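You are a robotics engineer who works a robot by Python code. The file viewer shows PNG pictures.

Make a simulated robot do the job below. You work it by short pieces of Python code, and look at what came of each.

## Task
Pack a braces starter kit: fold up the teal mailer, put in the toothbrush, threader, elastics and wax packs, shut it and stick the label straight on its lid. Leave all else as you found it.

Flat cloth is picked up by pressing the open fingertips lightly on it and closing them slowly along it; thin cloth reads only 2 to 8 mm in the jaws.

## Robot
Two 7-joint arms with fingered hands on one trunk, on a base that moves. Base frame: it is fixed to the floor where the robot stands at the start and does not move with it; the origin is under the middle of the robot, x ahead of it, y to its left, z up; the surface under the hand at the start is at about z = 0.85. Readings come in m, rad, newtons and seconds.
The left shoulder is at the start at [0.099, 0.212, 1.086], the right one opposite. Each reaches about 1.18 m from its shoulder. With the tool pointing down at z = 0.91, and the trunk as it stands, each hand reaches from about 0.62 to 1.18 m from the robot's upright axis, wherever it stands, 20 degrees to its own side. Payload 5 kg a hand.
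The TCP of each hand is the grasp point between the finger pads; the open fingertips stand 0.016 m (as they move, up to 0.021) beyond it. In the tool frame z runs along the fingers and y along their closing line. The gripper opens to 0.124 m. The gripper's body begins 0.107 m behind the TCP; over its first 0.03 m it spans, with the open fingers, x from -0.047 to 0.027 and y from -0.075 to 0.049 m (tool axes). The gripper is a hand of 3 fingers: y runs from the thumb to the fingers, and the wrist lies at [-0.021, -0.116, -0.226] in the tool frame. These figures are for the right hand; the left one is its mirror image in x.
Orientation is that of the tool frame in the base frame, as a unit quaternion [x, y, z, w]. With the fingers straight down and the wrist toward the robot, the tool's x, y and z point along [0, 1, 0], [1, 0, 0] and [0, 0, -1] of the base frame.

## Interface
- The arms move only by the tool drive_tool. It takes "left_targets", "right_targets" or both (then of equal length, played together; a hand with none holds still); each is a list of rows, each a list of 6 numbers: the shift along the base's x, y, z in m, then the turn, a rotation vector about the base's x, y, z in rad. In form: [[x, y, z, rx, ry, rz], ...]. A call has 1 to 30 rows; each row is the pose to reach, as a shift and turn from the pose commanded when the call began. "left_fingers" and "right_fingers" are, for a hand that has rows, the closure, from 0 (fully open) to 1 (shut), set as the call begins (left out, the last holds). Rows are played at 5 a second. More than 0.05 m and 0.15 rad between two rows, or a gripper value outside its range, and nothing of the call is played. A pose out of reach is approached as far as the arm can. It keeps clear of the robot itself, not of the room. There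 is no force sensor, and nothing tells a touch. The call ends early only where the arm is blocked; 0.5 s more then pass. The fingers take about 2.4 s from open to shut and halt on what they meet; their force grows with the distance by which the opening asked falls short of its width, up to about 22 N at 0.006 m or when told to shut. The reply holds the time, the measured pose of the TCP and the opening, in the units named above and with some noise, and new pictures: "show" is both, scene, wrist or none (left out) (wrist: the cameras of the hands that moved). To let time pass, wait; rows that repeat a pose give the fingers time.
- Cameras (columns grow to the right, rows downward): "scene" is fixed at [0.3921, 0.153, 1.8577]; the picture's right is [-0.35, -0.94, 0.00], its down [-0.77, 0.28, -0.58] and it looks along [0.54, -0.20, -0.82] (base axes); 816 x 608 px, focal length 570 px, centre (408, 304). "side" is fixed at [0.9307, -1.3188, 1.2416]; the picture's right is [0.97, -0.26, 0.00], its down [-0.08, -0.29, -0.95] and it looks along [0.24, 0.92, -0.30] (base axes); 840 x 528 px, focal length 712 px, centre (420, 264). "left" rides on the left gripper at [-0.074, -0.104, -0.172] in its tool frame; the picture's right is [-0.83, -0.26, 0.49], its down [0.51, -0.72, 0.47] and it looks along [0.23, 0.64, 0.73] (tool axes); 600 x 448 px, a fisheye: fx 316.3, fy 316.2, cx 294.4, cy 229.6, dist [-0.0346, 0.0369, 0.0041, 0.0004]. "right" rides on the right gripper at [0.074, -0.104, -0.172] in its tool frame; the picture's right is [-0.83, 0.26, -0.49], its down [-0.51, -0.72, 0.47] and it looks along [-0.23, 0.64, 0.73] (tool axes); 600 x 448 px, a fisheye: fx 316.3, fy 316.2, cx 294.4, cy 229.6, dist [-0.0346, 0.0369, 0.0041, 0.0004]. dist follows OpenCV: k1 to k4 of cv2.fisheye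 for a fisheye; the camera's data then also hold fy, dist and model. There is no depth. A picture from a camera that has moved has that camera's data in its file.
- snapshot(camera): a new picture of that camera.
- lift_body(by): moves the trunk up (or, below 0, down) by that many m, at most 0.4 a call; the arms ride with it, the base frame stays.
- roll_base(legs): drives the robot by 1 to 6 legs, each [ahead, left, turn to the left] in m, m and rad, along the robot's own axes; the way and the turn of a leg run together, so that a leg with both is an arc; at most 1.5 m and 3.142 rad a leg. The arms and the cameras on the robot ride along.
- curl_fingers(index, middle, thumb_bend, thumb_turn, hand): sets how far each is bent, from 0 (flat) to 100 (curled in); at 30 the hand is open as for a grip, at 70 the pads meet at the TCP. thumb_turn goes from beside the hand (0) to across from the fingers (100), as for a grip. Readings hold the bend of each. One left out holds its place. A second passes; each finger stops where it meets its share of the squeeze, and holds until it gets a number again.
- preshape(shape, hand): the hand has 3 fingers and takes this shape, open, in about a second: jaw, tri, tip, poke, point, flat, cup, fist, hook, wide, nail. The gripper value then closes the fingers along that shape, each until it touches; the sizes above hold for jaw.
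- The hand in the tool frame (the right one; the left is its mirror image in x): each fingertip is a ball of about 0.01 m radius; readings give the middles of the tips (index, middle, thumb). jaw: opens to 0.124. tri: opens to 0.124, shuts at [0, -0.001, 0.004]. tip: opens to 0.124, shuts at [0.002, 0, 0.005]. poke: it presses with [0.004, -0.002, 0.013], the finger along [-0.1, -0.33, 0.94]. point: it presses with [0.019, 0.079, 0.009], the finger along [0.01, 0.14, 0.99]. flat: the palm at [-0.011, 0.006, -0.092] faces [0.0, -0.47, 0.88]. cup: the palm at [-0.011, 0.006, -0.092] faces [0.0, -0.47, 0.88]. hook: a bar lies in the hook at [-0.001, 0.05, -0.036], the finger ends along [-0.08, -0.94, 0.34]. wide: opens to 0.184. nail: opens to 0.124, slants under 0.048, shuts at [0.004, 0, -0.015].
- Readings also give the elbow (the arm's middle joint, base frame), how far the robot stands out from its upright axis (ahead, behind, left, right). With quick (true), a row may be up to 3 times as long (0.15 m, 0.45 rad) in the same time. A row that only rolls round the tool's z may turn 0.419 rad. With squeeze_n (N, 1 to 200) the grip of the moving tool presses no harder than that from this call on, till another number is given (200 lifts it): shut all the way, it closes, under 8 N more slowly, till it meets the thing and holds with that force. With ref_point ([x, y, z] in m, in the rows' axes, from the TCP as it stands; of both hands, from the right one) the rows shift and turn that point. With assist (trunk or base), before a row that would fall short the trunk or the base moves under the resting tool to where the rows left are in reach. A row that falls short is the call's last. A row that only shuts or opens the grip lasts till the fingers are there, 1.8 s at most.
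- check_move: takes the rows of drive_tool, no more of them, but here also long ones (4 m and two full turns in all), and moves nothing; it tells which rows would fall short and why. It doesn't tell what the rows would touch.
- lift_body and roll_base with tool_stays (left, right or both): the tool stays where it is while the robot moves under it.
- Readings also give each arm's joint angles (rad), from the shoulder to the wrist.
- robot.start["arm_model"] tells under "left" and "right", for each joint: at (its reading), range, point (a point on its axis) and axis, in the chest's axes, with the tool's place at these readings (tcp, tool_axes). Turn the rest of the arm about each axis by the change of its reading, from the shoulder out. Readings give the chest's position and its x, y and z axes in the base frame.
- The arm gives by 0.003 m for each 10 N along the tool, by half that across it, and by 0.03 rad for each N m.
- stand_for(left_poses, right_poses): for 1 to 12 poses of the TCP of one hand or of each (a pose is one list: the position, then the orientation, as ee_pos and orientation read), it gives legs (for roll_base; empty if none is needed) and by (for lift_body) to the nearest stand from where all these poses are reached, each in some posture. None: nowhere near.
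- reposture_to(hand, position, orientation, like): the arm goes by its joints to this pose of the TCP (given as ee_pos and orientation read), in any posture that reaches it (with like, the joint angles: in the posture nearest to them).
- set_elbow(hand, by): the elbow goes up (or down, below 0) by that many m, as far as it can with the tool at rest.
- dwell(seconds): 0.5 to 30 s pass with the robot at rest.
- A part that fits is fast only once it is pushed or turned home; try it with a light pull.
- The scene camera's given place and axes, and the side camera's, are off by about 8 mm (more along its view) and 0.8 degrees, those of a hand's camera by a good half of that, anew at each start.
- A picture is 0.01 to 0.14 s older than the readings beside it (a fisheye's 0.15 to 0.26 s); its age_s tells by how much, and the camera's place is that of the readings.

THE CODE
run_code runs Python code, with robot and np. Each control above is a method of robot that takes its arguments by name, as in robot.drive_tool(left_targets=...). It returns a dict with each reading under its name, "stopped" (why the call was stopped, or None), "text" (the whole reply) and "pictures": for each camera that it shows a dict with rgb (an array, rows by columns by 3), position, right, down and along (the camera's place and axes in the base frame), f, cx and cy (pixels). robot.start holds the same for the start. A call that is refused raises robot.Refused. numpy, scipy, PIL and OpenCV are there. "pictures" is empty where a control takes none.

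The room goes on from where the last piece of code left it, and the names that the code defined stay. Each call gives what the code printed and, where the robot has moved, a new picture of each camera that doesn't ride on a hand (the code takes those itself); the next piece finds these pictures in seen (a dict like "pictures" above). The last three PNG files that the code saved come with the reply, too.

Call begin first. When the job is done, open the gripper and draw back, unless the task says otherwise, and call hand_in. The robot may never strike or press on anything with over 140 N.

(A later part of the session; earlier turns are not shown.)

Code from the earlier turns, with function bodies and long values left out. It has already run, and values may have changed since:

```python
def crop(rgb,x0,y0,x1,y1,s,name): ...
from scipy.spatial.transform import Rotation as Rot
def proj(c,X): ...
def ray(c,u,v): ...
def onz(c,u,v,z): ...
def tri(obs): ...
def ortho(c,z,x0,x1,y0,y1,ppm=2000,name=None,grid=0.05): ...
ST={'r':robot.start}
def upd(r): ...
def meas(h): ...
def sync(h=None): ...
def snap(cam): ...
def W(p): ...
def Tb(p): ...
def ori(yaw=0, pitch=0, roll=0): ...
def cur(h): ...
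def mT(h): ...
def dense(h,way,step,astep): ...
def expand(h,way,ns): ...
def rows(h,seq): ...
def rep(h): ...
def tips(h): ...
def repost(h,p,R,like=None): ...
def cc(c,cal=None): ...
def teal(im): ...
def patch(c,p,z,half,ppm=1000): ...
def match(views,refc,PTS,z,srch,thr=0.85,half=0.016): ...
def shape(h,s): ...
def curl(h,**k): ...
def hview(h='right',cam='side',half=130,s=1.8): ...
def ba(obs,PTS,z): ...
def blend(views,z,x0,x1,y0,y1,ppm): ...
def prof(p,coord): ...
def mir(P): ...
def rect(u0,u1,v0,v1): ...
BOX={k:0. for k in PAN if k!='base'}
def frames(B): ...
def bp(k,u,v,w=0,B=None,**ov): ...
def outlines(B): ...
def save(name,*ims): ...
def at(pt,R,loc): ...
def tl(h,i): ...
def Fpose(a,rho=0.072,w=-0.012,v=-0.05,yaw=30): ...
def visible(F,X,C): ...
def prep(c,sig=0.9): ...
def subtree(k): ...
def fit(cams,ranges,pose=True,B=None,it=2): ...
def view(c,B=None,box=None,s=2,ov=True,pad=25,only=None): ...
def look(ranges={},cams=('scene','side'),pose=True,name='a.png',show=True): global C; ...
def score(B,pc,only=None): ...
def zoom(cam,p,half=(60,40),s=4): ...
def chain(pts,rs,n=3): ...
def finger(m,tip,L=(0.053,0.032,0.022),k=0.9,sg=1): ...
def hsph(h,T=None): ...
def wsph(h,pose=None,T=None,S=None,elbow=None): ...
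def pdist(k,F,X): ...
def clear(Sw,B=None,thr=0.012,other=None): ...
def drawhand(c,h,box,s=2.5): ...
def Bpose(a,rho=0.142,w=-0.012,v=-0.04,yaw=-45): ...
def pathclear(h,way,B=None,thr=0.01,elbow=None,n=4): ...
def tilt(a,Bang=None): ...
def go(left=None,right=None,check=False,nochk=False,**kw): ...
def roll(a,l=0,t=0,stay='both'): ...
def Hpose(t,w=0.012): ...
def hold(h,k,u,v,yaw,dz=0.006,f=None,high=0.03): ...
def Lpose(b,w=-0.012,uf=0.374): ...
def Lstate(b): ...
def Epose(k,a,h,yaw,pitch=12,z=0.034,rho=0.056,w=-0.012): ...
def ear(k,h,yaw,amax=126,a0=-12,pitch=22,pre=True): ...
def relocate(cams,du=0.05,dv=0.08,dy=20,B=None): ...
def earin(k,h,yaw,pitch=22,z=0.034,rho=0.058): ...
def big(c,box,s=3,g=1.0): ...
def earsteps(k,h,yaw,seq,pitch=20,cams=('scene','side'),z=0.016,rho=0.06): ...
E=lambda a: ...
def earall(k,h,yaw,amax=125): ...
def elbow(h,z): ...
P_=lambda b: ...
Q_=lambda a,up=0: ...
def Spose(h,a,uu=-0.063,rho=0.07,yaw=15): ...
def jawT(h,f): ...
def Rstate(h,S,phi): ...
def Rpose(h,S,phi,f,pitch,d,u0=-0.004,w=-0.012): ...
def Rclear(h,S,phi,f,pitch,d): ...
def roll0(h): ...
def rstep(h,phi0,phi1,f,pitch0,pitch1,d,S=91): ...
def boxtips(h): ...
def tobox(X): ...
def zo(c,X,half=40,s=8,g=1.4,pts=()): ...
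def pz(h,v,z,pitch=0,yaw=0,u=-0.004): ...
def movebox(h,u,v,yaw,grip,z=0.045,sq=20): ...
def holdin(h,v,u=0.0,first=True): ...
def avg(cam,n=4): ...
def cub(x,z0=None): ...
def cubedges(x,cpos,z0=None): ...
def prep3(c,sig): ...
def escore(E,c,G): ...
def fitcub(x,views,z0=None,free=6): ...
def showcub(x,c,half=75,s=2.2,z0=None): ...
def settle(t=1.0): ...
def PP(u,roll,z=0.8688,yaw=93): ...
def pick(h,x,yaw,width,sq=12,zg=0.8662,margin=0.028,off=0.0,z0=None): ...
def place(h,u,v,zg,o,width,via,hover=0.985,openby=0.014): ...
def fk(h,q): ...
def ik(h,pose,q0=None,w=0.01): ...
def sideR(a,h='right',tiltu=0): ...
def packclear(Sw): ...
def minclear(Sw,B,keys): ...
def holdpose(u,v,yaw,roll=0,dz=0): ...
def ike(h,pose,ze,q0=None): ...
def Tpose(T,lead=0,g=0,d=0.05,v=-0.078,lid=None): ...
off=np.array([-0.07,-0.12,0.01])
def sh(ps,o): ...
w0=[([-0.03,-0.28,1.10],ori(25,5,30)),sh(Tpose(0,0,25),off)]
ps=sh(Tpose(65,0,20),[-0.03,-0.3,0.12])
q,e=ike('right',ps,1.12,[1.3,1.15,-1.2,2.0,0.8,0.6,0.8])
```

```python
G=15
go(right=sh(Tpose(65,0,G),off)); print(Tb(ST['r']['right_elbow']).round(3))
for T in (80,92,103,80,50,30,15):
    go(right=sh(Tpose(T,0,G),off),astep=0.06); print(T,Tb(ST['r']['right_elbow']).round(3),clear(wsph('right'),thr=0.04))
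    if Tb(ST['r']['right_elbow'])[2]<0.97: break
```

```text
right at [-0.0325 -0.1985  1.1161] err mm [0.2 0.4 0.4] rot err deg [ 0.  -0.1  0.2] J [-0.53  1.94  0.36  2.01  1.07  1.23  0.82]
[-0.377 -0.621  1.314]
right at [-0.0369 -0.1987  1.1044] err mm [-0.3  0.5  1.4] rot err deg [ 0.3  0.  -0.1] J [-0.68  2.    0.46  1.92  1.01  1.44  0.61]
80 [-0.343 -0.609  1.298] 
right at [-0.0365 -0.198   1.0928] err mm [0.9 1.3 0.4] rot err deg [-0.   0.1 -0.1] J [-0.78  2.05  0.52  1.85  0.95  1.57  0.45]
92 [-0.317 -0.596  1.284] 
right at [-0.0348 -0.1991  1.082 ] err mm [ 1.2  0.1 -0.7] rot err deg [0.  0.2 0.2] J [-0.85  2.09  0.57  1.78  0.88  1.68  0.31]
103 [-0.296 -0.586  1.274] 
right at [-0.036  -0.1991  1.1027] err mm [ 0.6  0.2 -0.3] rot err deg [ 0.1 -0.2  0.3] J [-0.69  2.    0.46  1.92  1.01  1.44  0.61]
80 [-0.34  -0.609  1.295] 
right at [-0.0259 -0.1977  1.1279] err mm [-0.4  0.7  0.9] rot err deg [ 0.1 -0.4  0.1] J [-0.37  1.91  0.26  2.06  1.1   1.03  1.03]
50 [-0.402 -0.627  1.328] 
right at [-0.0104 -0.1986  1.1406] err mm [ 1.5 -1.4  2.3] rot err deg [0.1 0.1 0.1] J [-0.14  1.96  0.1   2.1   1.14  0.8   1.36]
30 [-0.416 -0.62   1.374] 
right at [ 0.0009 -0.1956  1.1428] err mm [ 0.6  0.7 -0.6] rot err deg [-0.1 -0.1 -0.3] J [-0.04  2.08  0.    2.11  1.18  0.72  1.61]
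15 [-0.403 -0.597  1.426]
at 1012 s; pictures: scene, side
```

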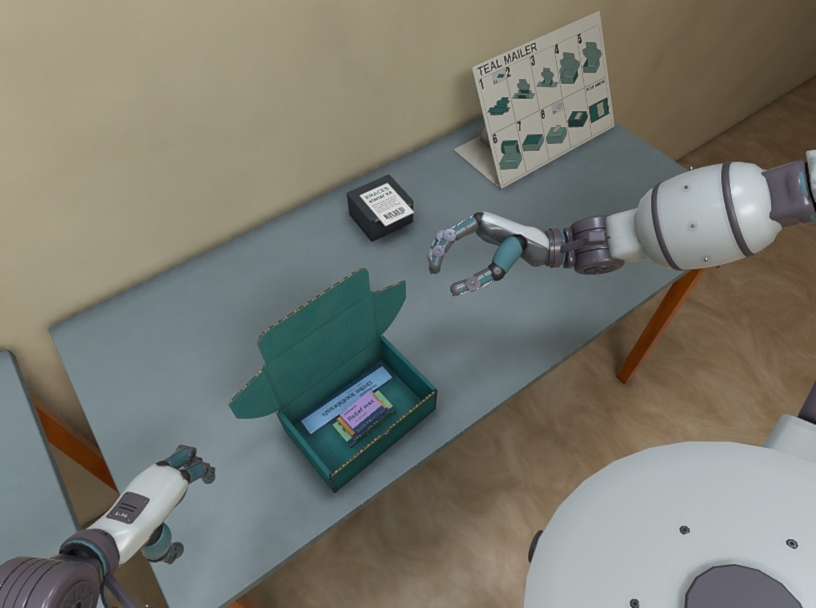

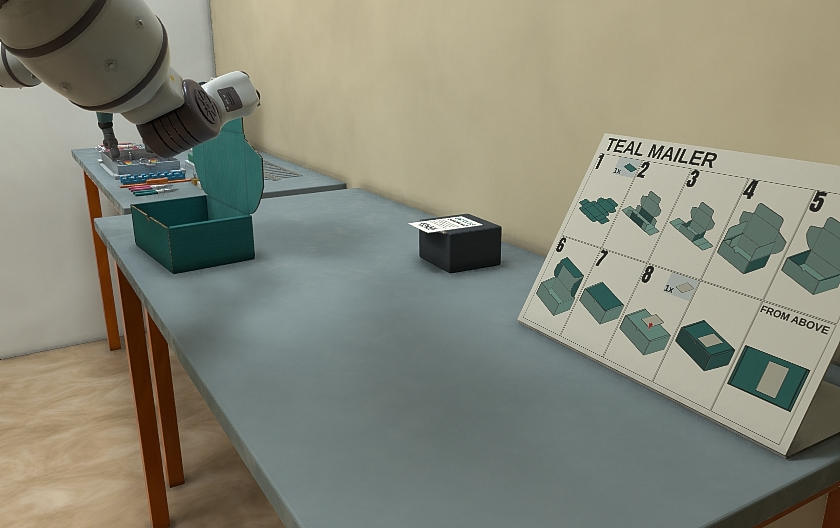

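```python
look({'lid':(-5,8),'T':(-8,8),'wL':(-8,8),'wR':(-8,8)},cams=('scene','side','left','right'),show=False)
def holder(h,u,v,yaw=0,pen=0.009):
    ps=holdpose(u,v,yaw); q,R=ps
    s=1 if h=='left' else -1
    way=[(q+[-0.05,s*0.06,0.15],R),(q+[-0.005,0,0.12],R),(q+[0,0,0.06],R)]
    go(**{h:way[0],h[0]+'f':1.0},squeeze_n=200,quiet=True); settle(0.8); pathclear(h,way[1:],thr=0.002); go(**{h:way[1:]},step=0.015,quiet=True); settle(0.5)
    look(cams=('scene','side',h),show=False); q,R=holdpose(u,v,yaw)
    go(**{h:(q+[0,0,0.012],R)},step=0.008,quiet=True); settle(0.5); boxtips(h); print(clear(wsph(h),thr=0.004),packclear(wsph(h)).round(3))
    assert mT(h)[0][2]-cur(h)[0][2]<0.003
    go(**{h:(q+[0,0,-pen],R)},step=0.005,quiet=True); settle(0.5); boxtips(h)
holder('left',-0.018,0.078)
look(cams=('scene','side','left'))
```

```text
{'F': 89.0, 'B': 88.0, 'T': 5.0, 'eFL': 90.0, 'eBL': 90.0, 'wL': 2.0, 'SL': 90.0, 'rL': 90.0, 'iL': 90.0, 'eFR': 90.0, 'eBR': 90.0, 'wR': 3.0, 'SR': 90.0, 'rR': 90.0, 'iR': 90.0, 'u': -0.0027, 'v': -0.0001, 'yaw': 4.6}
left hand would fall short: row 8 (row 8: joint 4 at its end (1 is at the shoulder); short by 0.009 m and 0.052 rad; another posture of the arm reaches the last pose; with assist the robot looks for a place from which the rows are in reach)
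left fingertips at the last pose, as now bent (base frame): [[0.77, 0.213, 1.013], [0.761, 0.235, 1.013], [0.671, 0.183, 1.013]]
Traceback (most recent call last):
  File "code103", line 12, in <module>
    holder('left',-0.018,0.078)
    ~~~~~~^^^^^^^^^^^^^^^^^^^^^
  File "code103", line 7, in holder
    go(**{h:way[0],h[0]+'f':1.0},squeeze_n=200,quiet=True); settle(0.8); pathclear(h,way[1:],thr=0.002); go(**{h:way[1:]},step=0.015,quiet=True); settle(0.5)
    ~~^^^^^^^^^^^^^^^^^^^^^^^^^^^^^^^^^^^^^^^^^^^^^^^^^^^^
  File "code35", line 9, in go
    if 'every row is in reach' not in r['text']: print(r['text']); raise RuntimeError('not in reach; nothing moved')
                                                                   ^^^^^^^^^^^^^^^^^^^^^^^^^^^^^^^^^^^^^^^^^^^^^^^^^
RuntimeError: not in reach; nothing moved
at 1012 s; pictures: scene, side
```

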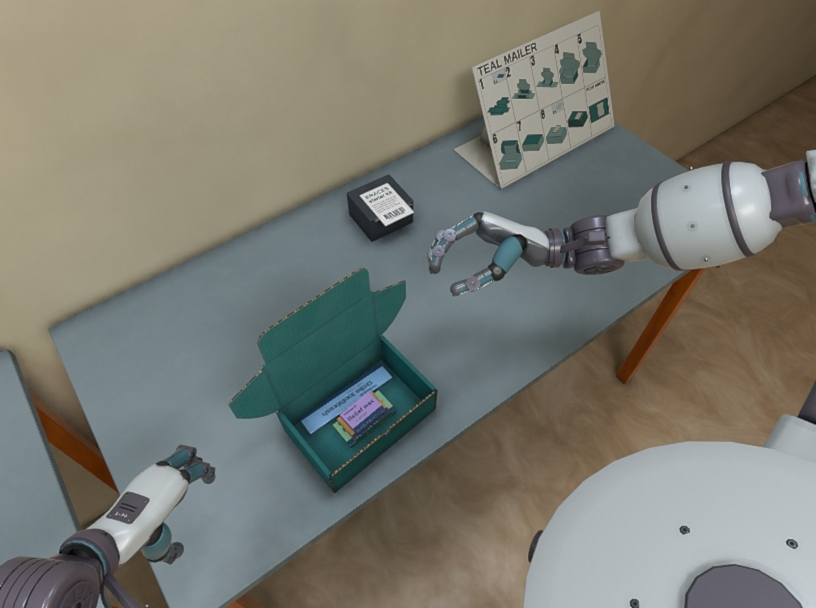

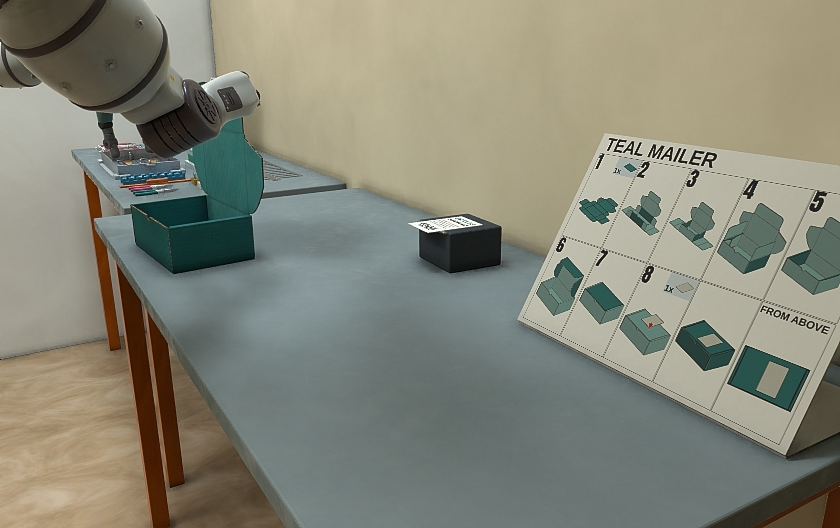

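```python
roll(-0.09); settle(0.5)
holder('left',-0.018,0.078)
look(cams=('scene','side','left'))
```

```text
robot at [-0.7019  0.0347] -0.7425901773107849
{'F': 89.0, 'B': 88.0, 'T': 5.0, 'eFL': 90.0, 'eBL': 90.0, 'wL': 2.0, 'SL': 90.0, 'rL': 90.0, 'iL': 90.0, 'eFR': 90.0, 'eBR': 90.0, 'wR': 3.0, 'SR': 90.0, 'rR': 90.0, 'iR': 90.0, 'u': -0.0045, 'v': -0.0002, 'yaw': 4.6}
err [0.7 0.2 0.3] [[-0.0134, 0.0676, 0.0231], [-0.0153, 0.0933, 0.0242], [-0.0226, 0.078, 0.0257]] 0.0001
 [0.016 0.007 0.014]
err [-0.4 -0.5  9.6] [[-0.0145, 0.0669, 0.0115], [-0.0164, 0.0926, 0.0124], [-0.0235, 0.0782, 0.0142]] 0.0001
{'F': 89.0, 'B': 88.0, 'T': 5.0, 'eFL': 90.0, 'eBL': 90.0, 'wL': 2.0, 'SL': 90.0, 'rL': 90.0, 'iL': 90.0, 'eFR': 90.0, 'eBR': 90.0, 'wR': 3.0, 'SR': 90.0, 'rR': 90.0, 'iR': 90.0, 'u': -0.0041, 'v': 0.0001, 'yaw': 4.6}
at 1025 s; pictures: scene, side, a.png
```

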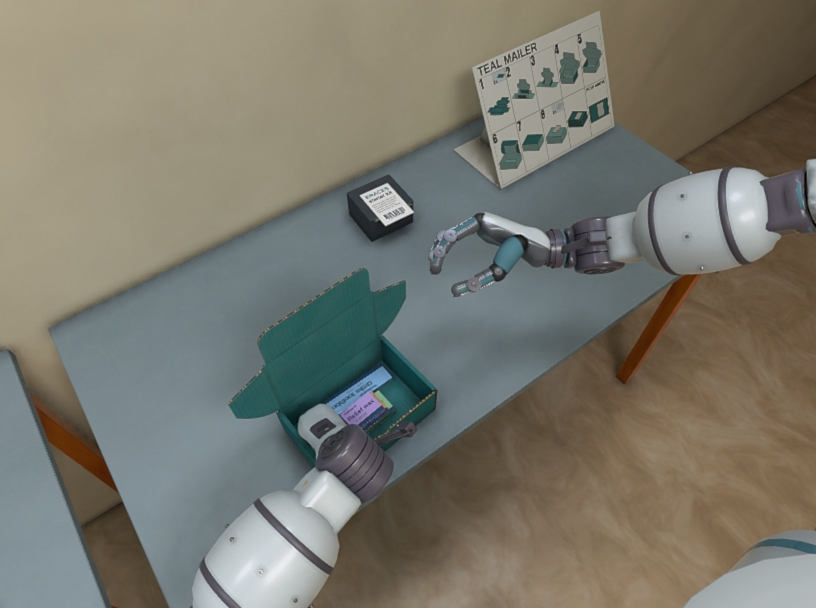

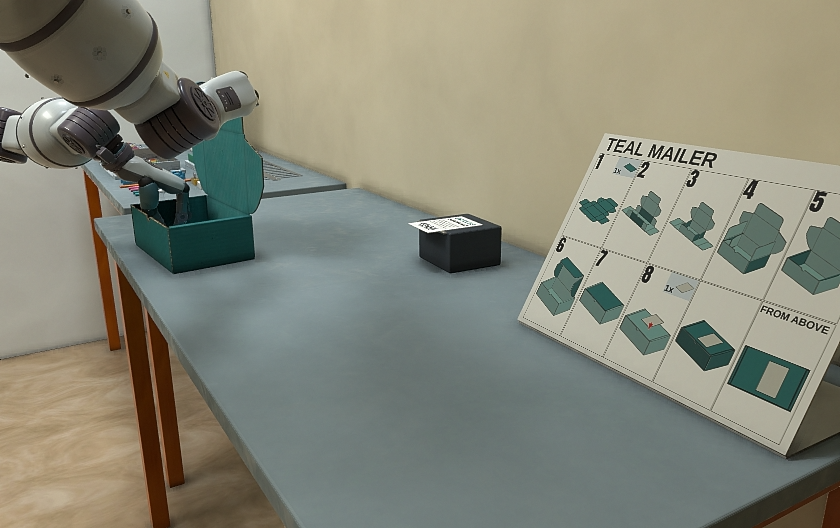

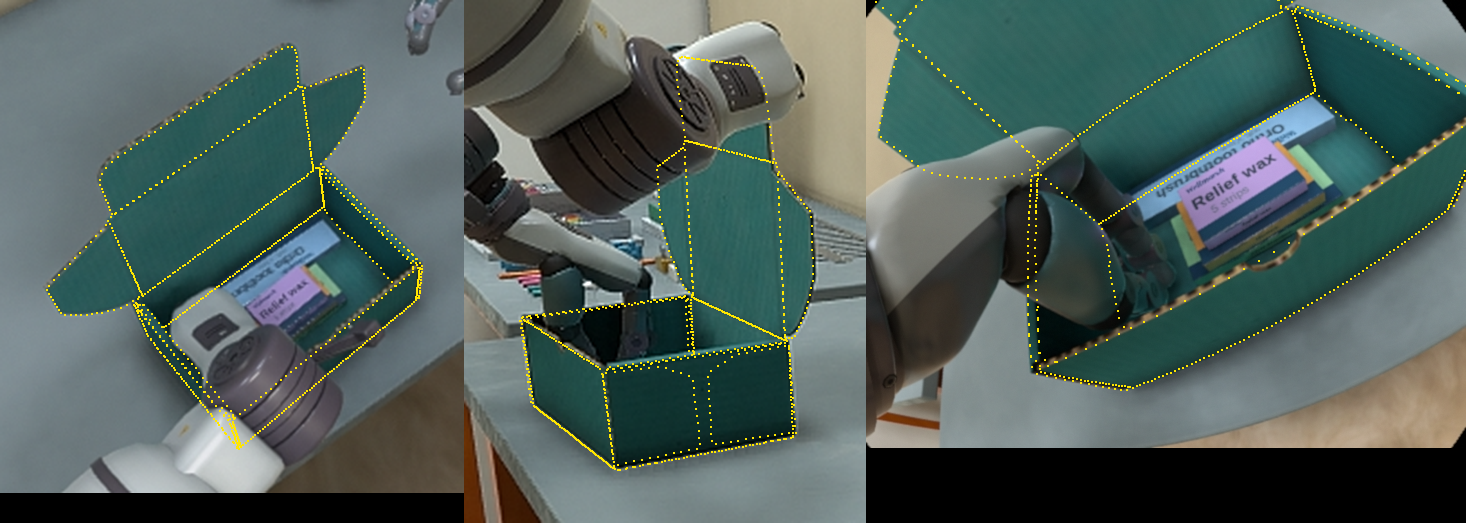

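```python
BOX['T']=3; BOX['lid']=1
p0=Tpose(3,8,G); zt=p0[1].apply([0,0,1])
way=[(p0[0]-zt*0.075,p0[1]),(p0[0]-zt*0.05,p0[1])]
go(right=way,step=0.015); settle(0.5); print(Tb(ST['r']['right_elbow']).round(3))
look({'lid':(-4,6),'T':(-6,10)},cams=('scene','side','right','left'),show=False)
p0=Tpose(BOX['T'],8,G)
go(right=[(p0[0]-zt*0.045,p0[1]),p0],step=0.008); settle(0.5); print(clear(wsph('right'),thr=0.02))
look(cams=('scene','side','right'))
```

```text
right at [ 0.082  -0.1231  1.1484] err mm [-2.   0.3  0.5] rot err deg [ 0.1 -0.1  0.1] J [-0.47  2.33  0.46  1.74  1.24  0.66  1.84]
[-0.345 -0.514  1.416]
{'F': 89.0, 'B': 88.0, 'lid': 1.0, 'T': 1.0, 'eFL': 90.0, 'eBL': 90.0, 'wL': 2.0, 'SL': 90.0, 'rL': 90.0, 'iL': 90.0, 'eFR': 90.0, 'eBR': 90.0, 'wR': 3.0, 'SR': 90.0, 'rR': 90.0, 'iR': 90.0, 'u': -0.0041, 'v': -0.0, 'yaw': 4.5}
right at [ 0.084  -0.0746  1.1375] err mm [-0.1  0.5  2.3] rot err deg [ 0.  -0.1  0.2] J [-0.54  2.34  0.58  1.77  1.29  0.56  1.79]
index-T:11 middle-T:15 thumb-T:16
{'F': 89.0, 'B': 88.0, 'lid': 1.0, 'T': 1.0, 'eFL': 90.0, 'eBL': 90.0, 'wL': 2.0, 'SL': 90.0, 'rL': 90.0, 'iL': 90.0, 'eFR': 90.0, 'eBR': 90.0, 'wR': 3.0, 'SR': 90.0, 'rR': 90.0, 'iR': 90.0, 'u': -0.0046, 'v': -0.0015, 'yaw': 4.4}
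at 1031 s; pictures: scene, side, a.png
```

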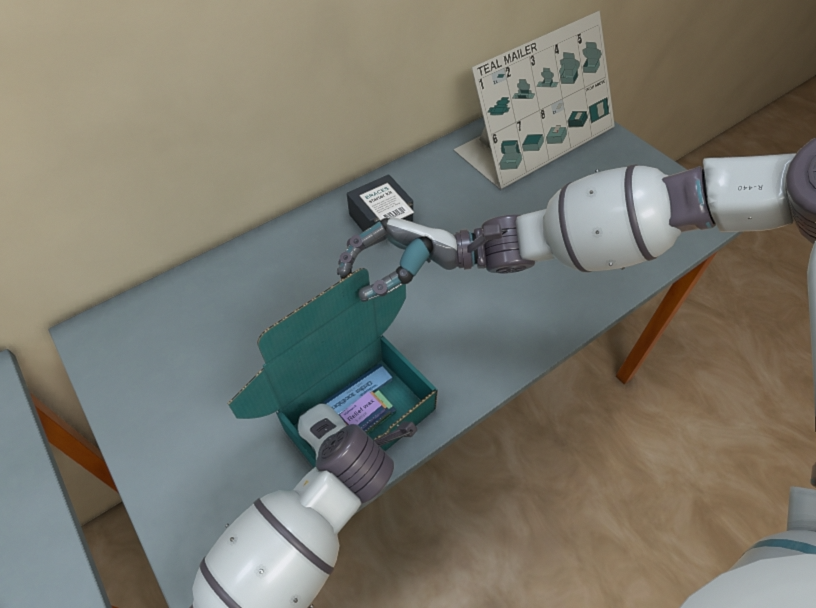

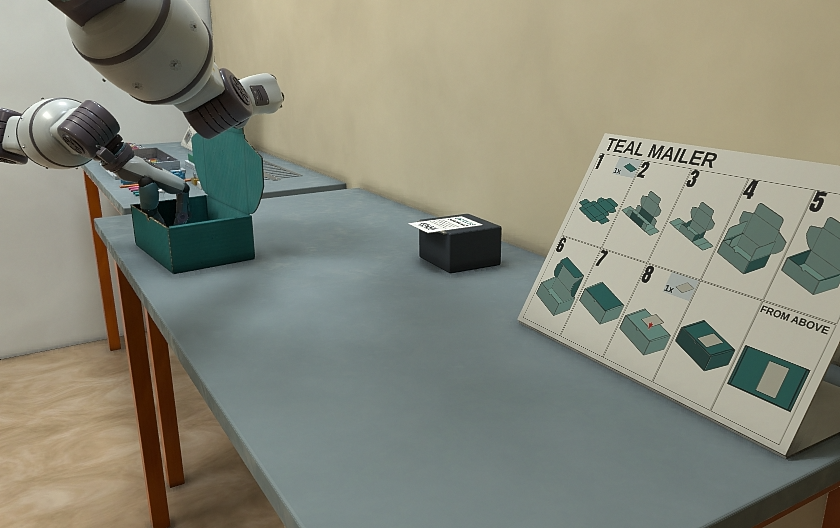

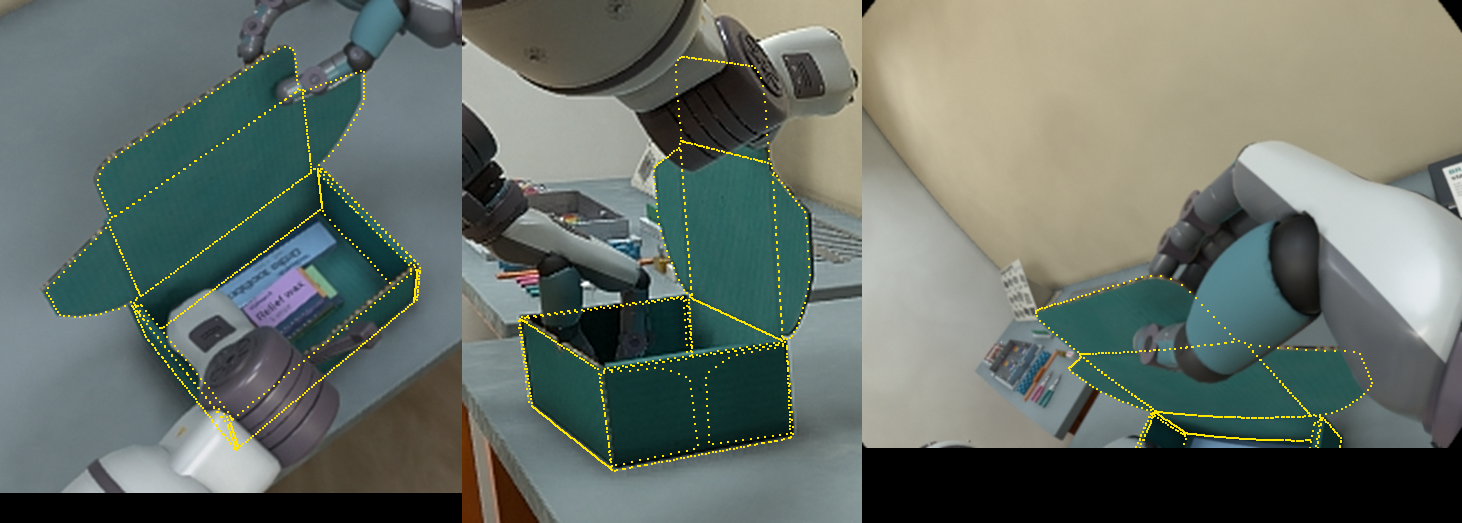

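```python
BOX.update(u=-0.004,v=-0.0003,yaw=4.5)
def intuck(h='right',k='T'):
    R,t=frames(BOX)[k]; print('err',np.round((mT(h)[0]-cur(h)[0])*1000,1),np.round(np.degrees((mT(h)[1]*cur(h)[1].inv()).as_rotvec()),1),'tips in panel',np.round((tips(h)-t)@R-[0.3088 if k=='T' else 0,0,0],4).tolist(),ST['r'][h+'_bend'],ST['r'][h+'_finger_gap'])
go(right=p0,rf=1.0,squeeze_n=200,quiet=True); settle(0.8); intuck()
L0=1
go(right=[Tpose(T,l,G,lid=L0) for T,l in((8,12),(16,17),(25,22),(35,25))],step=0.005,astep=0.04); settle(0.5)
look({'lid':(-8,25),'T':(0,55)},cams=('scene','side','right','left'),pose=False); intuck()
```

```text
err [-1.  -0.   2.4] [-0.   0.   0.1] tips in panel [[0.0615, -0.0738, -0.008], [0.0391, -0.0815, -0.0086], [0.0511, -0.0776, 0.0088]] [68.0, 71.0, 70.0, 100.0] 0.0
right at [ 0.0539 -0.0784  1.13  ] err mm [-1.6 -0.7  3.9] rot err deg [ 0.1  0.2 -0. ] J [-0.88  2.26  0.84  1.71  1.28  1.05  0.91]
{'F': 89.0, 'B': 88.0, 'lid': 4.0, 'T': 31.0, 'eFL': 90.0, 'eBL': 90.0, 'wL': 2.0, 'SL': 90.0, 'rL': 90.0, 'iL': 90.0, 'eFR': 90.0, 'eBR': 90.0, 'wR': 3.0, 'SR': 90.0, 'rR': 90.0, 'iR': 90.0, 'u': -0.004, 'v': -0.0003, 'yaw': 4.5}
err [-1.4  0.9  1.3] [-0.1  0.4  0.1] tips in panel [[0.0591, -0.0723, -0.0123], [0.0373, -0.0825, -0.0158], [0.0459, -0.0763, 0.0037]] [66.0, 72.0, 70.0, 100.0] 0.0
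at 1039 s; pictures: scene, side
```

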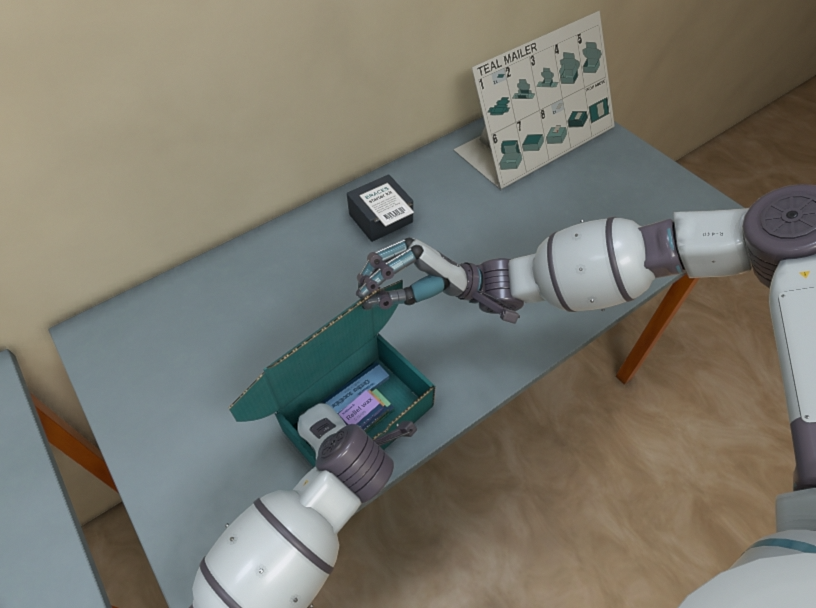

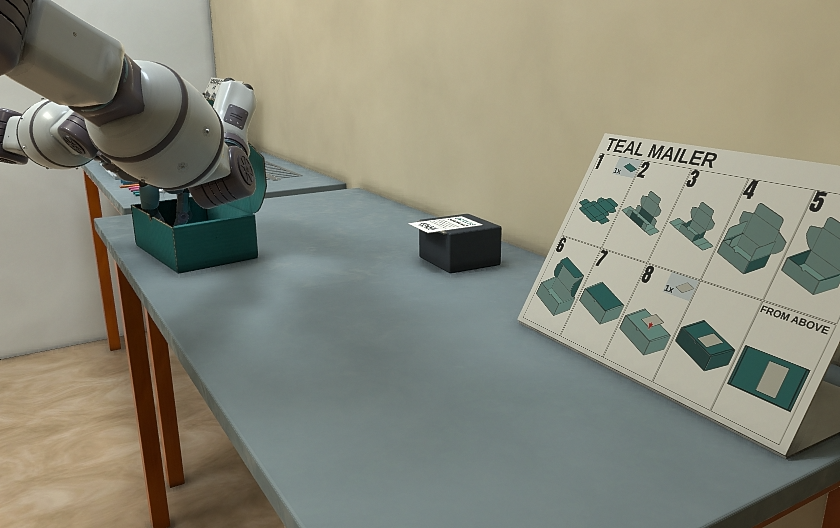

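```python
BOX['yaw']+=2; BOX['u']+=0.003
look({'lid':(-8,25),'T':(0,65)},cams=('scene','side','right','left'),pose=True); intuck()
look({'lid':(-8,25),'T':(0,65),'B':(84,94)},cams=('scene','side','right','left'),pose=True); intuck()
```

```text
{'F': 89.0, 'B': 88.0, 'lid': 2.0, 'T': 36.0, 'eFL': 90.0, 'eBL': 90.0, 'wL': 2.0, 'SL': 90.0, 'rL': 90.0, 'iL': 90.0, 'eFR': 90.0, 'eBR': 90.0, 'wR': 3.0, 'SR': 90.0, 'rR': 90.0, 'iR': 90.0, 'u': -0.001, 'v': 0.0009, 'yaw': 6.7}
err [-1.4  0.9  1.3] [-0.1  0.4  0.1] tips in panel [[0.0648, -0.0751, -0.0064], [0.0431, -0.0858, -0.0084], [0.0525, -0.0788, 0.0105]] [66.0, 72.0, 70.0, 100.0] 0.0
{'F': 89.0, 'B': 87.0, 'lid': 4.0, 'T': 35.0, 'eFL': 90.0, 'eBL': 90.0, 'wL': 2.0, 'SL': 90.0, 'rL': 90.0, 'iL': 90.0, 'eFR': 90.0, 'eBR': 90.0, 'wR': 3.0, 'SR': 90.0, 'rR': 90.0, 'iR': 90.0, 'u': -0.0009, 'v': 0.0006, 'yaw': 6.6}
err [-1.4  0.9  1.3] [-0.1  0.4  0.1] tips in panel [[0.0642, -0.0747, -0.0074], [0.0424, -0.0855, -0.0094], [0.0519, -0.0784, 0.0095]] [66.0, 72.0, 70.0, 100.0] 0.0
at 1039 s; pictures: none, as the robot has not moved
```

```python
BOX['B']=88; BOX['lid']=3; L0=3
way=[Tpose(T,l,G,lid=L0,d=0.052) for T,l in((45,22),(57,19),(70,16),(80,13))]
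go(right=way,step=0.005,astep=0.04); settle(0.5); print(Tb(ST['r']['right_elbow']).round(3))
look({'lid':(-8,25),'T':(55,100)},cams=('scene','side','right','left'),show=False); intuck()
def show4(B=None,ov=True):
    save('a.png',view(C['scene'],B,s=2.2,ov=ov),view(C['side'],B,s=2.4,ov=ov))
    ims=[view(C[h],B,s=1.2,box=(0,0,600,448),ov=ov) for h in('left','right') if h in C]
    if ims: save('b.png',*ims)
show4(); print(clear(wsph('right'),thr=0.025,other=wsph('left')))
```

```text
right at [ 0.0323 -0.0778  1.0939] err mm [-0.5  0.1  1.7] rot err deg [0.1 0.1 0. ] J [-1.07  2.37  0.93  1.48  1.04  1.49  0.56]
[-0.279 -0.498  1.226]
{'F': 89.0, 'B': 88.0, 'lid': 3.0, 'T': 82.0, 'eFL': 90.0, 'eBL': 90.0, 'wL': 2.0, 'SL': 90.0, 'rL': 90.0, 'iL': 90.0, 'eFR': 90.0, 'eBR': 90.0, 'wR': 3.0, 'SR': 90.0, 'rR': 90.0, 'iR': 90.0, 'u': -0.0003, 'v': 0.0007, 'yaw': 6.7}
err [-0.3 -0.4  1. ] [ 0.   0.3 -0.1] tips in panel [[0.062, -0.0745, -0.0119], [0.0406, -0.0844, -0.0114], [0.0501, -0.0789, 0.0075]] [69.0, 71.0, 70.0, 100.0] 0.0
thumb-T:-4 index-T:0 middle-T:0
at 1044 s; pictures: scene, side, a.png, b.png
```

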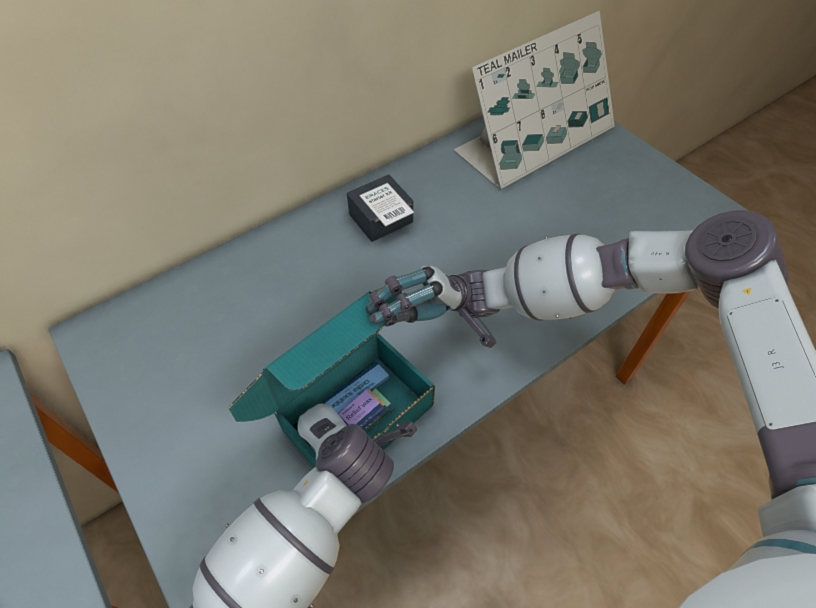

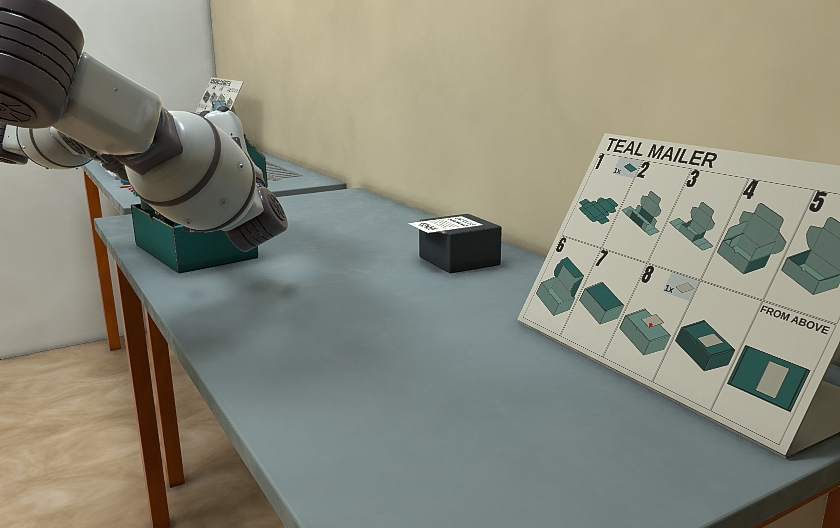

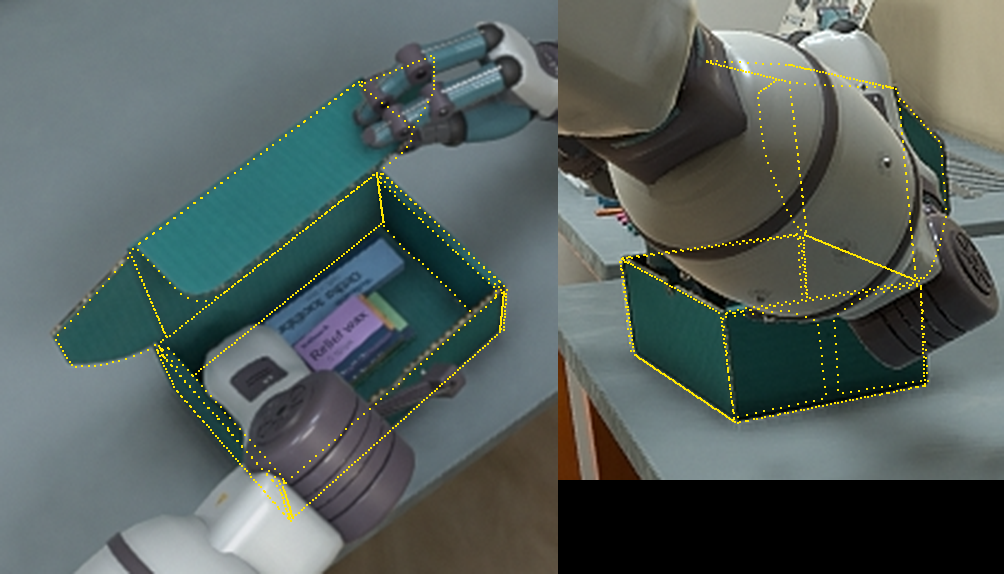

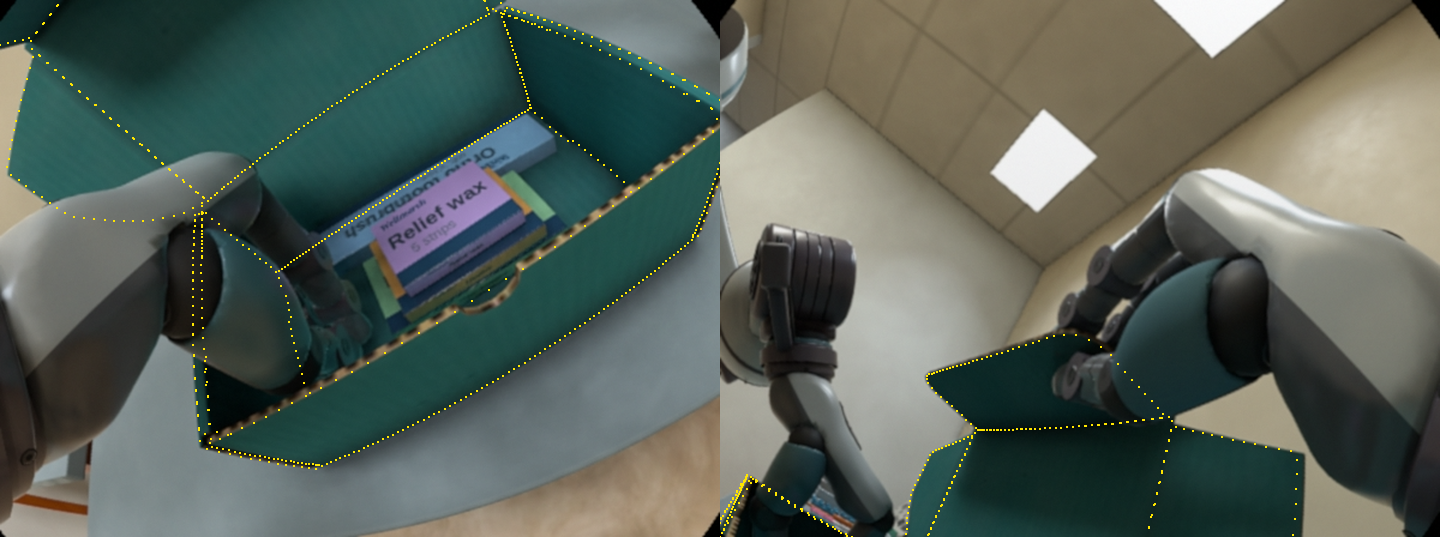

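```python
way=[Tpose(T,l,G,lid=L0,d=0.052) for T,l in((90,9),(99,5))]
pathclear('right',way,B={**BOX,'T':180},thr=0.015)
go(right=way,step=0.005,astep=0.04); settle(0.6)
look({'lid':(-8,25),'T':(80,120)},cams=('scene','right','left'),show=False,pose=False); intuck(); print(clear(wsph('right'),thr=0.025,other=wsph('left')))
way=[Tpose(T,l,G,lid=L0,d=0.052) for T,l in((88,3),(76,0))]
go(right=way,step=0.005,astep=0.04,quiet=True)
go(right=way[-1],rf=0.7,quiet=True); settle(1.0)
look({'lid':(-8,25),'T':(55,100)},cams=('scene','side','right','left'),show=False); intuck(); show4()
```

```text
right at [ 0.0325 -0.0777  1.0769] err mm [-1.3 -0.1  2.1] rot err deg [-0.1  0.4 -0.1] J [-1.13  2.41  0.96  1.38  0.97  1.61  0.44]
{'F': 89.0, 'B': 88.0, 'lid': 2.0, 'T': 99.0, 'eFL': 90.0, 'eBL': 90.0, 'wL': 2.0, 'SL': 90.0, 'rL': 90.0, 'iL': 90.0, 'eFR': 90.0, 'eBR': 90.0, 'wR': 3.0, 'SR': 90.0, 'rR': 90.0, 'iR': 90.0, 'u': -0.0003, 'v': 0.0007, 'yaw': 6.7}
err [-1.4 -0.   2.1] [-0.1  0.2 -0.1] tips in panel [[0.0633, -0.0753, -0.0097], [0.0417, -0.0841, -0.0105], [0.0526, -0.0785, 0.0085]] [70.0, 71.0, 70.0, 100.0] 0.0
thumb-T:-3 index-T:-2 middle-T:-1
{'F': 89.0, 'B': 88.0, 'lid': 2.0, 'T': 68.0, 'eFL': 90.0, 'eBL': 90.0, 'wL': 2.0, 'SL': 90.0, 'rL': 90.0, 'iL': 90.0, 'eFR': 90.0, 'eBR': 90.0, 'wR': 3.0, 'SR': 90.0, 'rR': 90.0, 'iR': 90.0, 'u': -0.0003, 'v': 0.0009, 'yaw': 6.7}
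err [ 0.8 -0.4  0.7] [ 0.1 -0.1  0.1] tips in panel [[0.0651, -0.0756, -0.019], [0.0421, -0.082, -0.0216], [0.0489, -0.0787, 0.0385]] [58.0, 58.0, 59.0, 100.0] 0.0361
at 1052 s; pictures: scene, side, a.png, b.png
```

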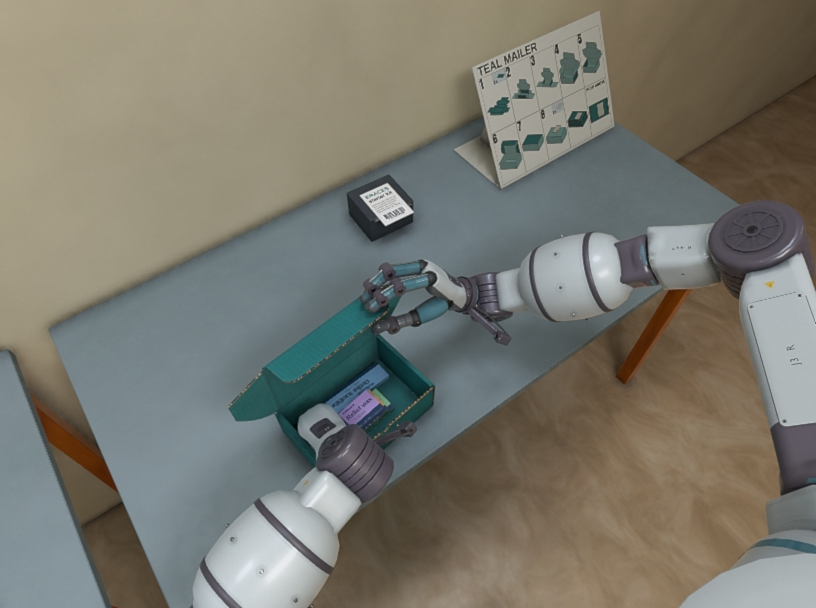

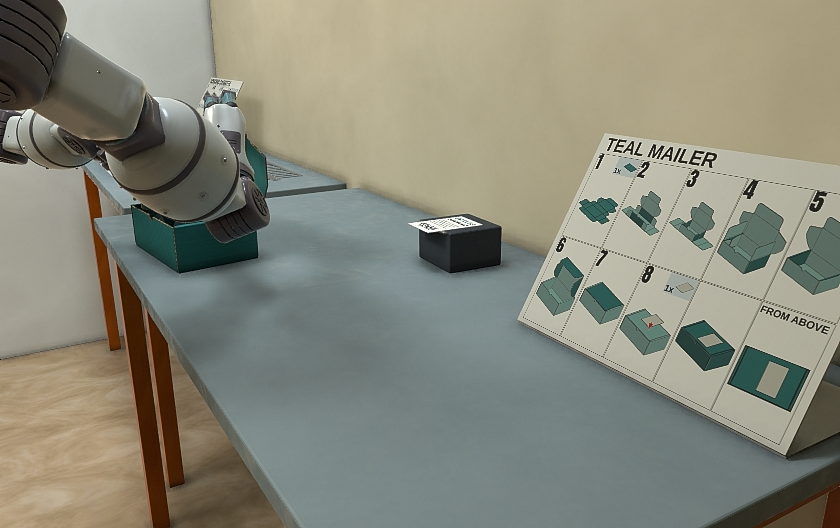

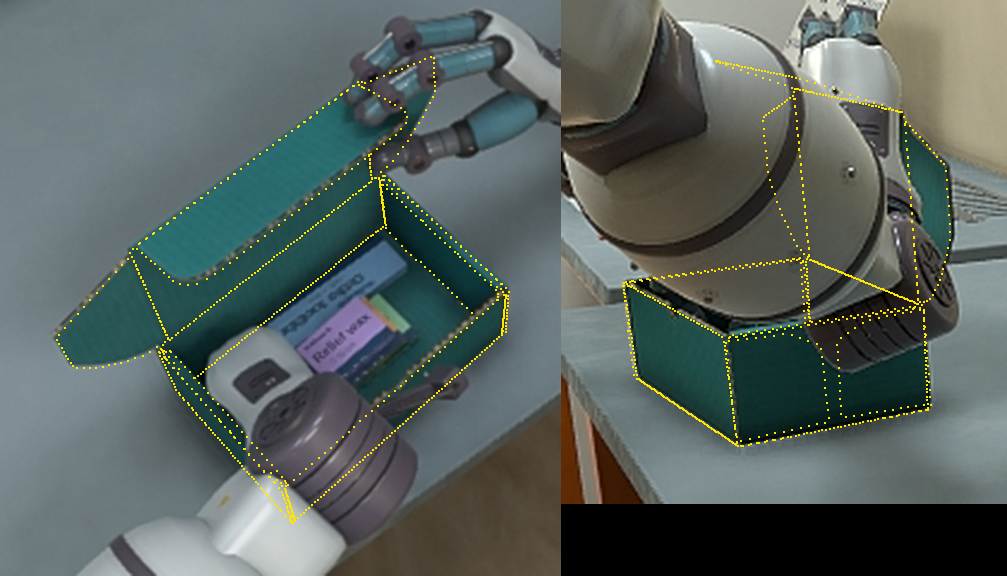

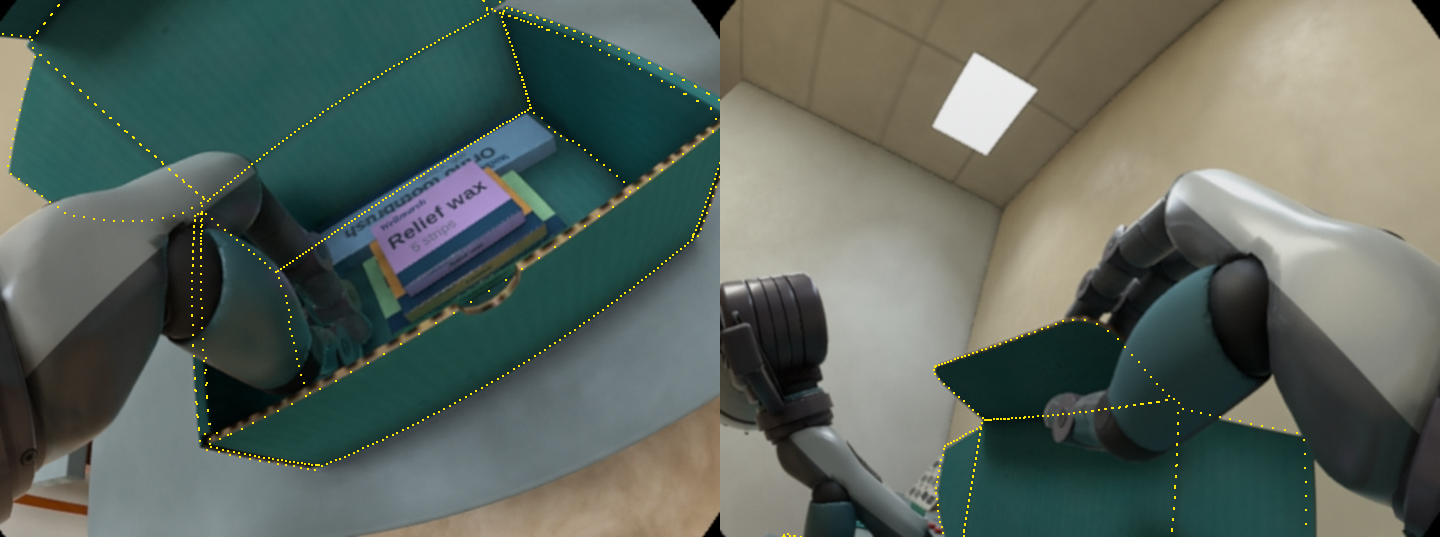

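```python
p,R=cur('right'); zt=R.apply([0,0,1])
way=[(p-zt*0.06,R),(p-zt*0.10+[-0.02,-0.06,0.01],R)]
pathclear('right',way,thr=0.006); go(right=way,step=0.012)
def WR(h,w):
    s=1 if h=='right' else -1
    return Rot.from_euler('z',BOX['yaw']-s*np.interp(w,[0,60,120],[0,0,20]),degrees=True)*ori(0,0,s*75)
FW=0.3
def Wpose(h,w,lid=None,s=0.053,d=0.052,gap=0.0,T=None):
    k='wR' if h=='right' else 'wL'; sg=-1 if h=='right' else 1
    lid=BOX['lid'] if lid is None else lid
    T=jawT(h,FW) if T is None else T
    return at(bp(k,0.1596+s,sg*(0.109+d),-0.0115-gap,**{k:w,'lid':lid}),WR(h,w),T[1])
S=hsph('right',jawT('right',FW)); Lh=wsph('left')
for w,l in ((0,2),(30,15),(60,12),(90,4),(105,0),(122,-4)):
    ps=Wpose('right',w,l); print(w,ps[0].round(3),clear(wsph('right',ps,S=S),{**BOX,'wR':w,'lid':l},0.02,other=Lh),'|',clear(Lh,{**BOX,'wR':w,'lid':l},0.0))
p0=Wpose('right',0,gap=0.015)
way=[(p0[0]+[0,-0.09,0.05],p0[1]),(p0[0]+[0,-0.05,0],p0[1]),p0]
go(right=way+[Wpose('right',w,l) for w,l in ((30,15),(60,12),(90,4),(122,-4))],check=True)
```

```text
0 0 index-T:6
right at [ 0.0004 -0.235   1.1142] err mm [-0.1  1.5  2.3] rot err deg [ 0.1 -0.1  0.1] J [-0.88  2.12  0.72  1.56  1.03  1.46  0.91]
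0 [ 0.056 -0.156  1.005] index-wR:-1 middle-wR:0 | index-base:0
30 [ 0.017 -0.159  1.   ] middle-wR:0 index-wR:1 | index-base:0
60 [-0.005 -0.147  0.997] index-wR:-3 middle-wR:0 | index-base:0
90 [-0.014 -0.114  1.003] index-wR:-6 middle-wR:0 | index-base:0
105 [-0.013 -0.095  1.007] index-wR:-6 middle-wR:0 | index-base:0
122 [-0.007 -0.074  1.01 ] index-wR:-4 middle-wR:0 | index-base:0
every row is in reach
right fingertips at the last pose, as now bent (base frame): [[0.874, 0.029, 1.017], [0.874, 0.023, 0.994], [0.816, 0.022, 1.01]]
at 1055 s; pictures: scene, side
```

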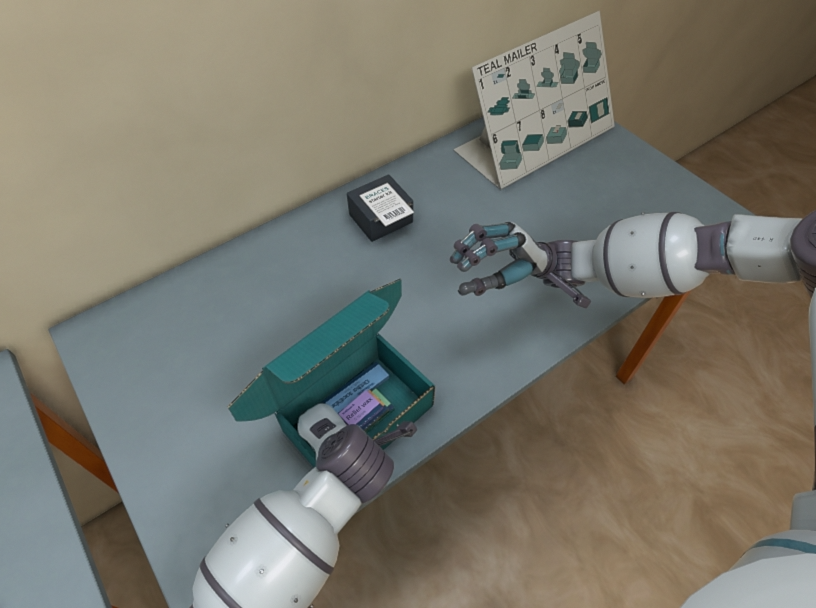

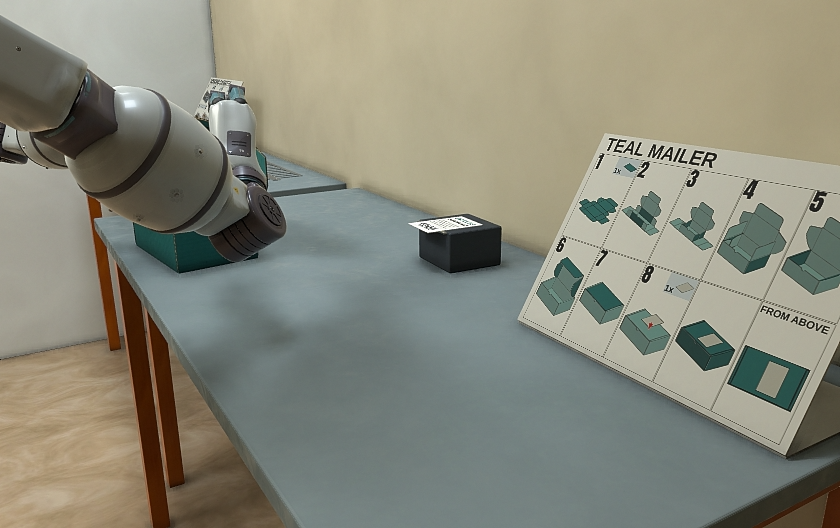

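```python
def WR(h,w):
    s=1 if h=='right' else -1
    return Rot.from_euler('z',BOX['yaw']-s*np.interp(w,[0,60,120],[0,0,20]),degrees=True)*Rot.from_euler('y',np.interp(w,[0,60,90],[6,0,0]),degrees=True)*ori(0,0,s*78)
def Wpose(h,w,lid=None,s=0.053,d=0.052,gap=0.0,T=None):
    k='wR' if h=='right' else 'wL'; sg=-1 if h=='right' else 1
    lid=BOX['lid'] if lid is None else lid
    T=jawT(h,FW) if T is None else T; R=WR(h,w)
    p,R=at(bp(k,0.1596+s,sg*(0.109+d),-0.0115-gap,**{k:w,'lid':lid}),R,T[1])
    n=frames({**BOX,k:w,'lid':lid})[k][0][:,2]
    return (p-n*max(0,R.apply(T[0]-T[1])@n),R)
p0=Wpose('right',0,gap=0.015)
way=[(p0[0]+[-0.02,-0.10,0.07],p0[1]),(p0[0]+[0,-0.06,0],p0[1]),p0]
pathclear('right',way,thr=0.012)
go(right=way[:2],rf=FW,step=0.02); settle(0.5); print(Tb(ST['r']['right_elbow']).round(3))
go(right=way[2],step=0.01,quiet=True); settle(0.5); print(clear(wsph('right'),thr=0.03))
TT=np.array(ST['r']['right_fingertips'])
go(right=[Wpose('right',0,T=TT),Wpose('right',12,6,T=TT),Wpose('right',25,9,T=TT)],step=0.005,quiet=True); settle(0.5)
def wlook(k,lo,hi,cams=('scene','side','right','left')):
    look({'lid':(-12,30),k:(lo,hi)},cams=cams,show=False); look({'lid':(BOX['lid']-4,BOX['lid']+4),k:(BOX[k]-8,BOX[k]+8)},cams=cams,show=False)
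    h='right' if k=='wR' else 'left'; R,t=frames(BOX)[k]; print('tips on wing',np.round(np.abs((tips(h)-t)@R)-[0.1596,0.109,0],4)[:2].tolist(),ST['r'][h+'_bend'])
wlook('wR',0,50); show4()
```

```text
2 0 index-wR:8
2 1 index-wR:-5 middle-wR:2
2 2 middle-wR:-9 index-wR:-6
2 3 middle-wR:-8 index-wR:-5
right at [ 0.0707 -0.2145  1.0126] err mm [-2.2  0.2  2.4] rot err deg [ 0.3 -0.1 -0. ] J [-0.64  2.35  0.32  1.55  1.03  0.87  2.17]
[-0.317 -0.513  1.363]
middle-wR:18 index-wR:20
{'F': 89.0, 'B': 88.0, 'lid': 10.0, 'T': 68.0, 'eFL': 90.0, 'eBL': 90.0, 'wL': 2.0, 'SL': 90.0, 'rL': 90.0, 'iL': 90.0, 'eFR': 90.0, 'eBR': 90.0, 'wR': 17.0, 'SR': 90.0, 'rR': 90.0, 'iR': 90.0, 'u': -0.0025, 'v': 0.0007, 'yaw': 5.9}
{'F': 89.0, 'B': 88.0, 'lid': 10.0, 'T': 68.0, 'eFL': 90.0, 'eBL': 90.0, 'wL': 2.0, 'SL': 90.0, 'rL': 90.0, 'iL': 90.0, 'eFR': 90.0, 'eBR': 90.0, 'wR': 17.0, 'SR': 90.0, 'rR': 90.0, 'iR': 90.0, 'u': -0.0025, 'v': 0.0005, 'yaw': 5.9}
tips on wing [[0.076, 0.0454, 0.011], [0.0537, 0.0524, 0.0074]] [42.0, 43.0, 41.0, 99.0]
at 1066 s; pictures: scene, side, a.png, b.png
```

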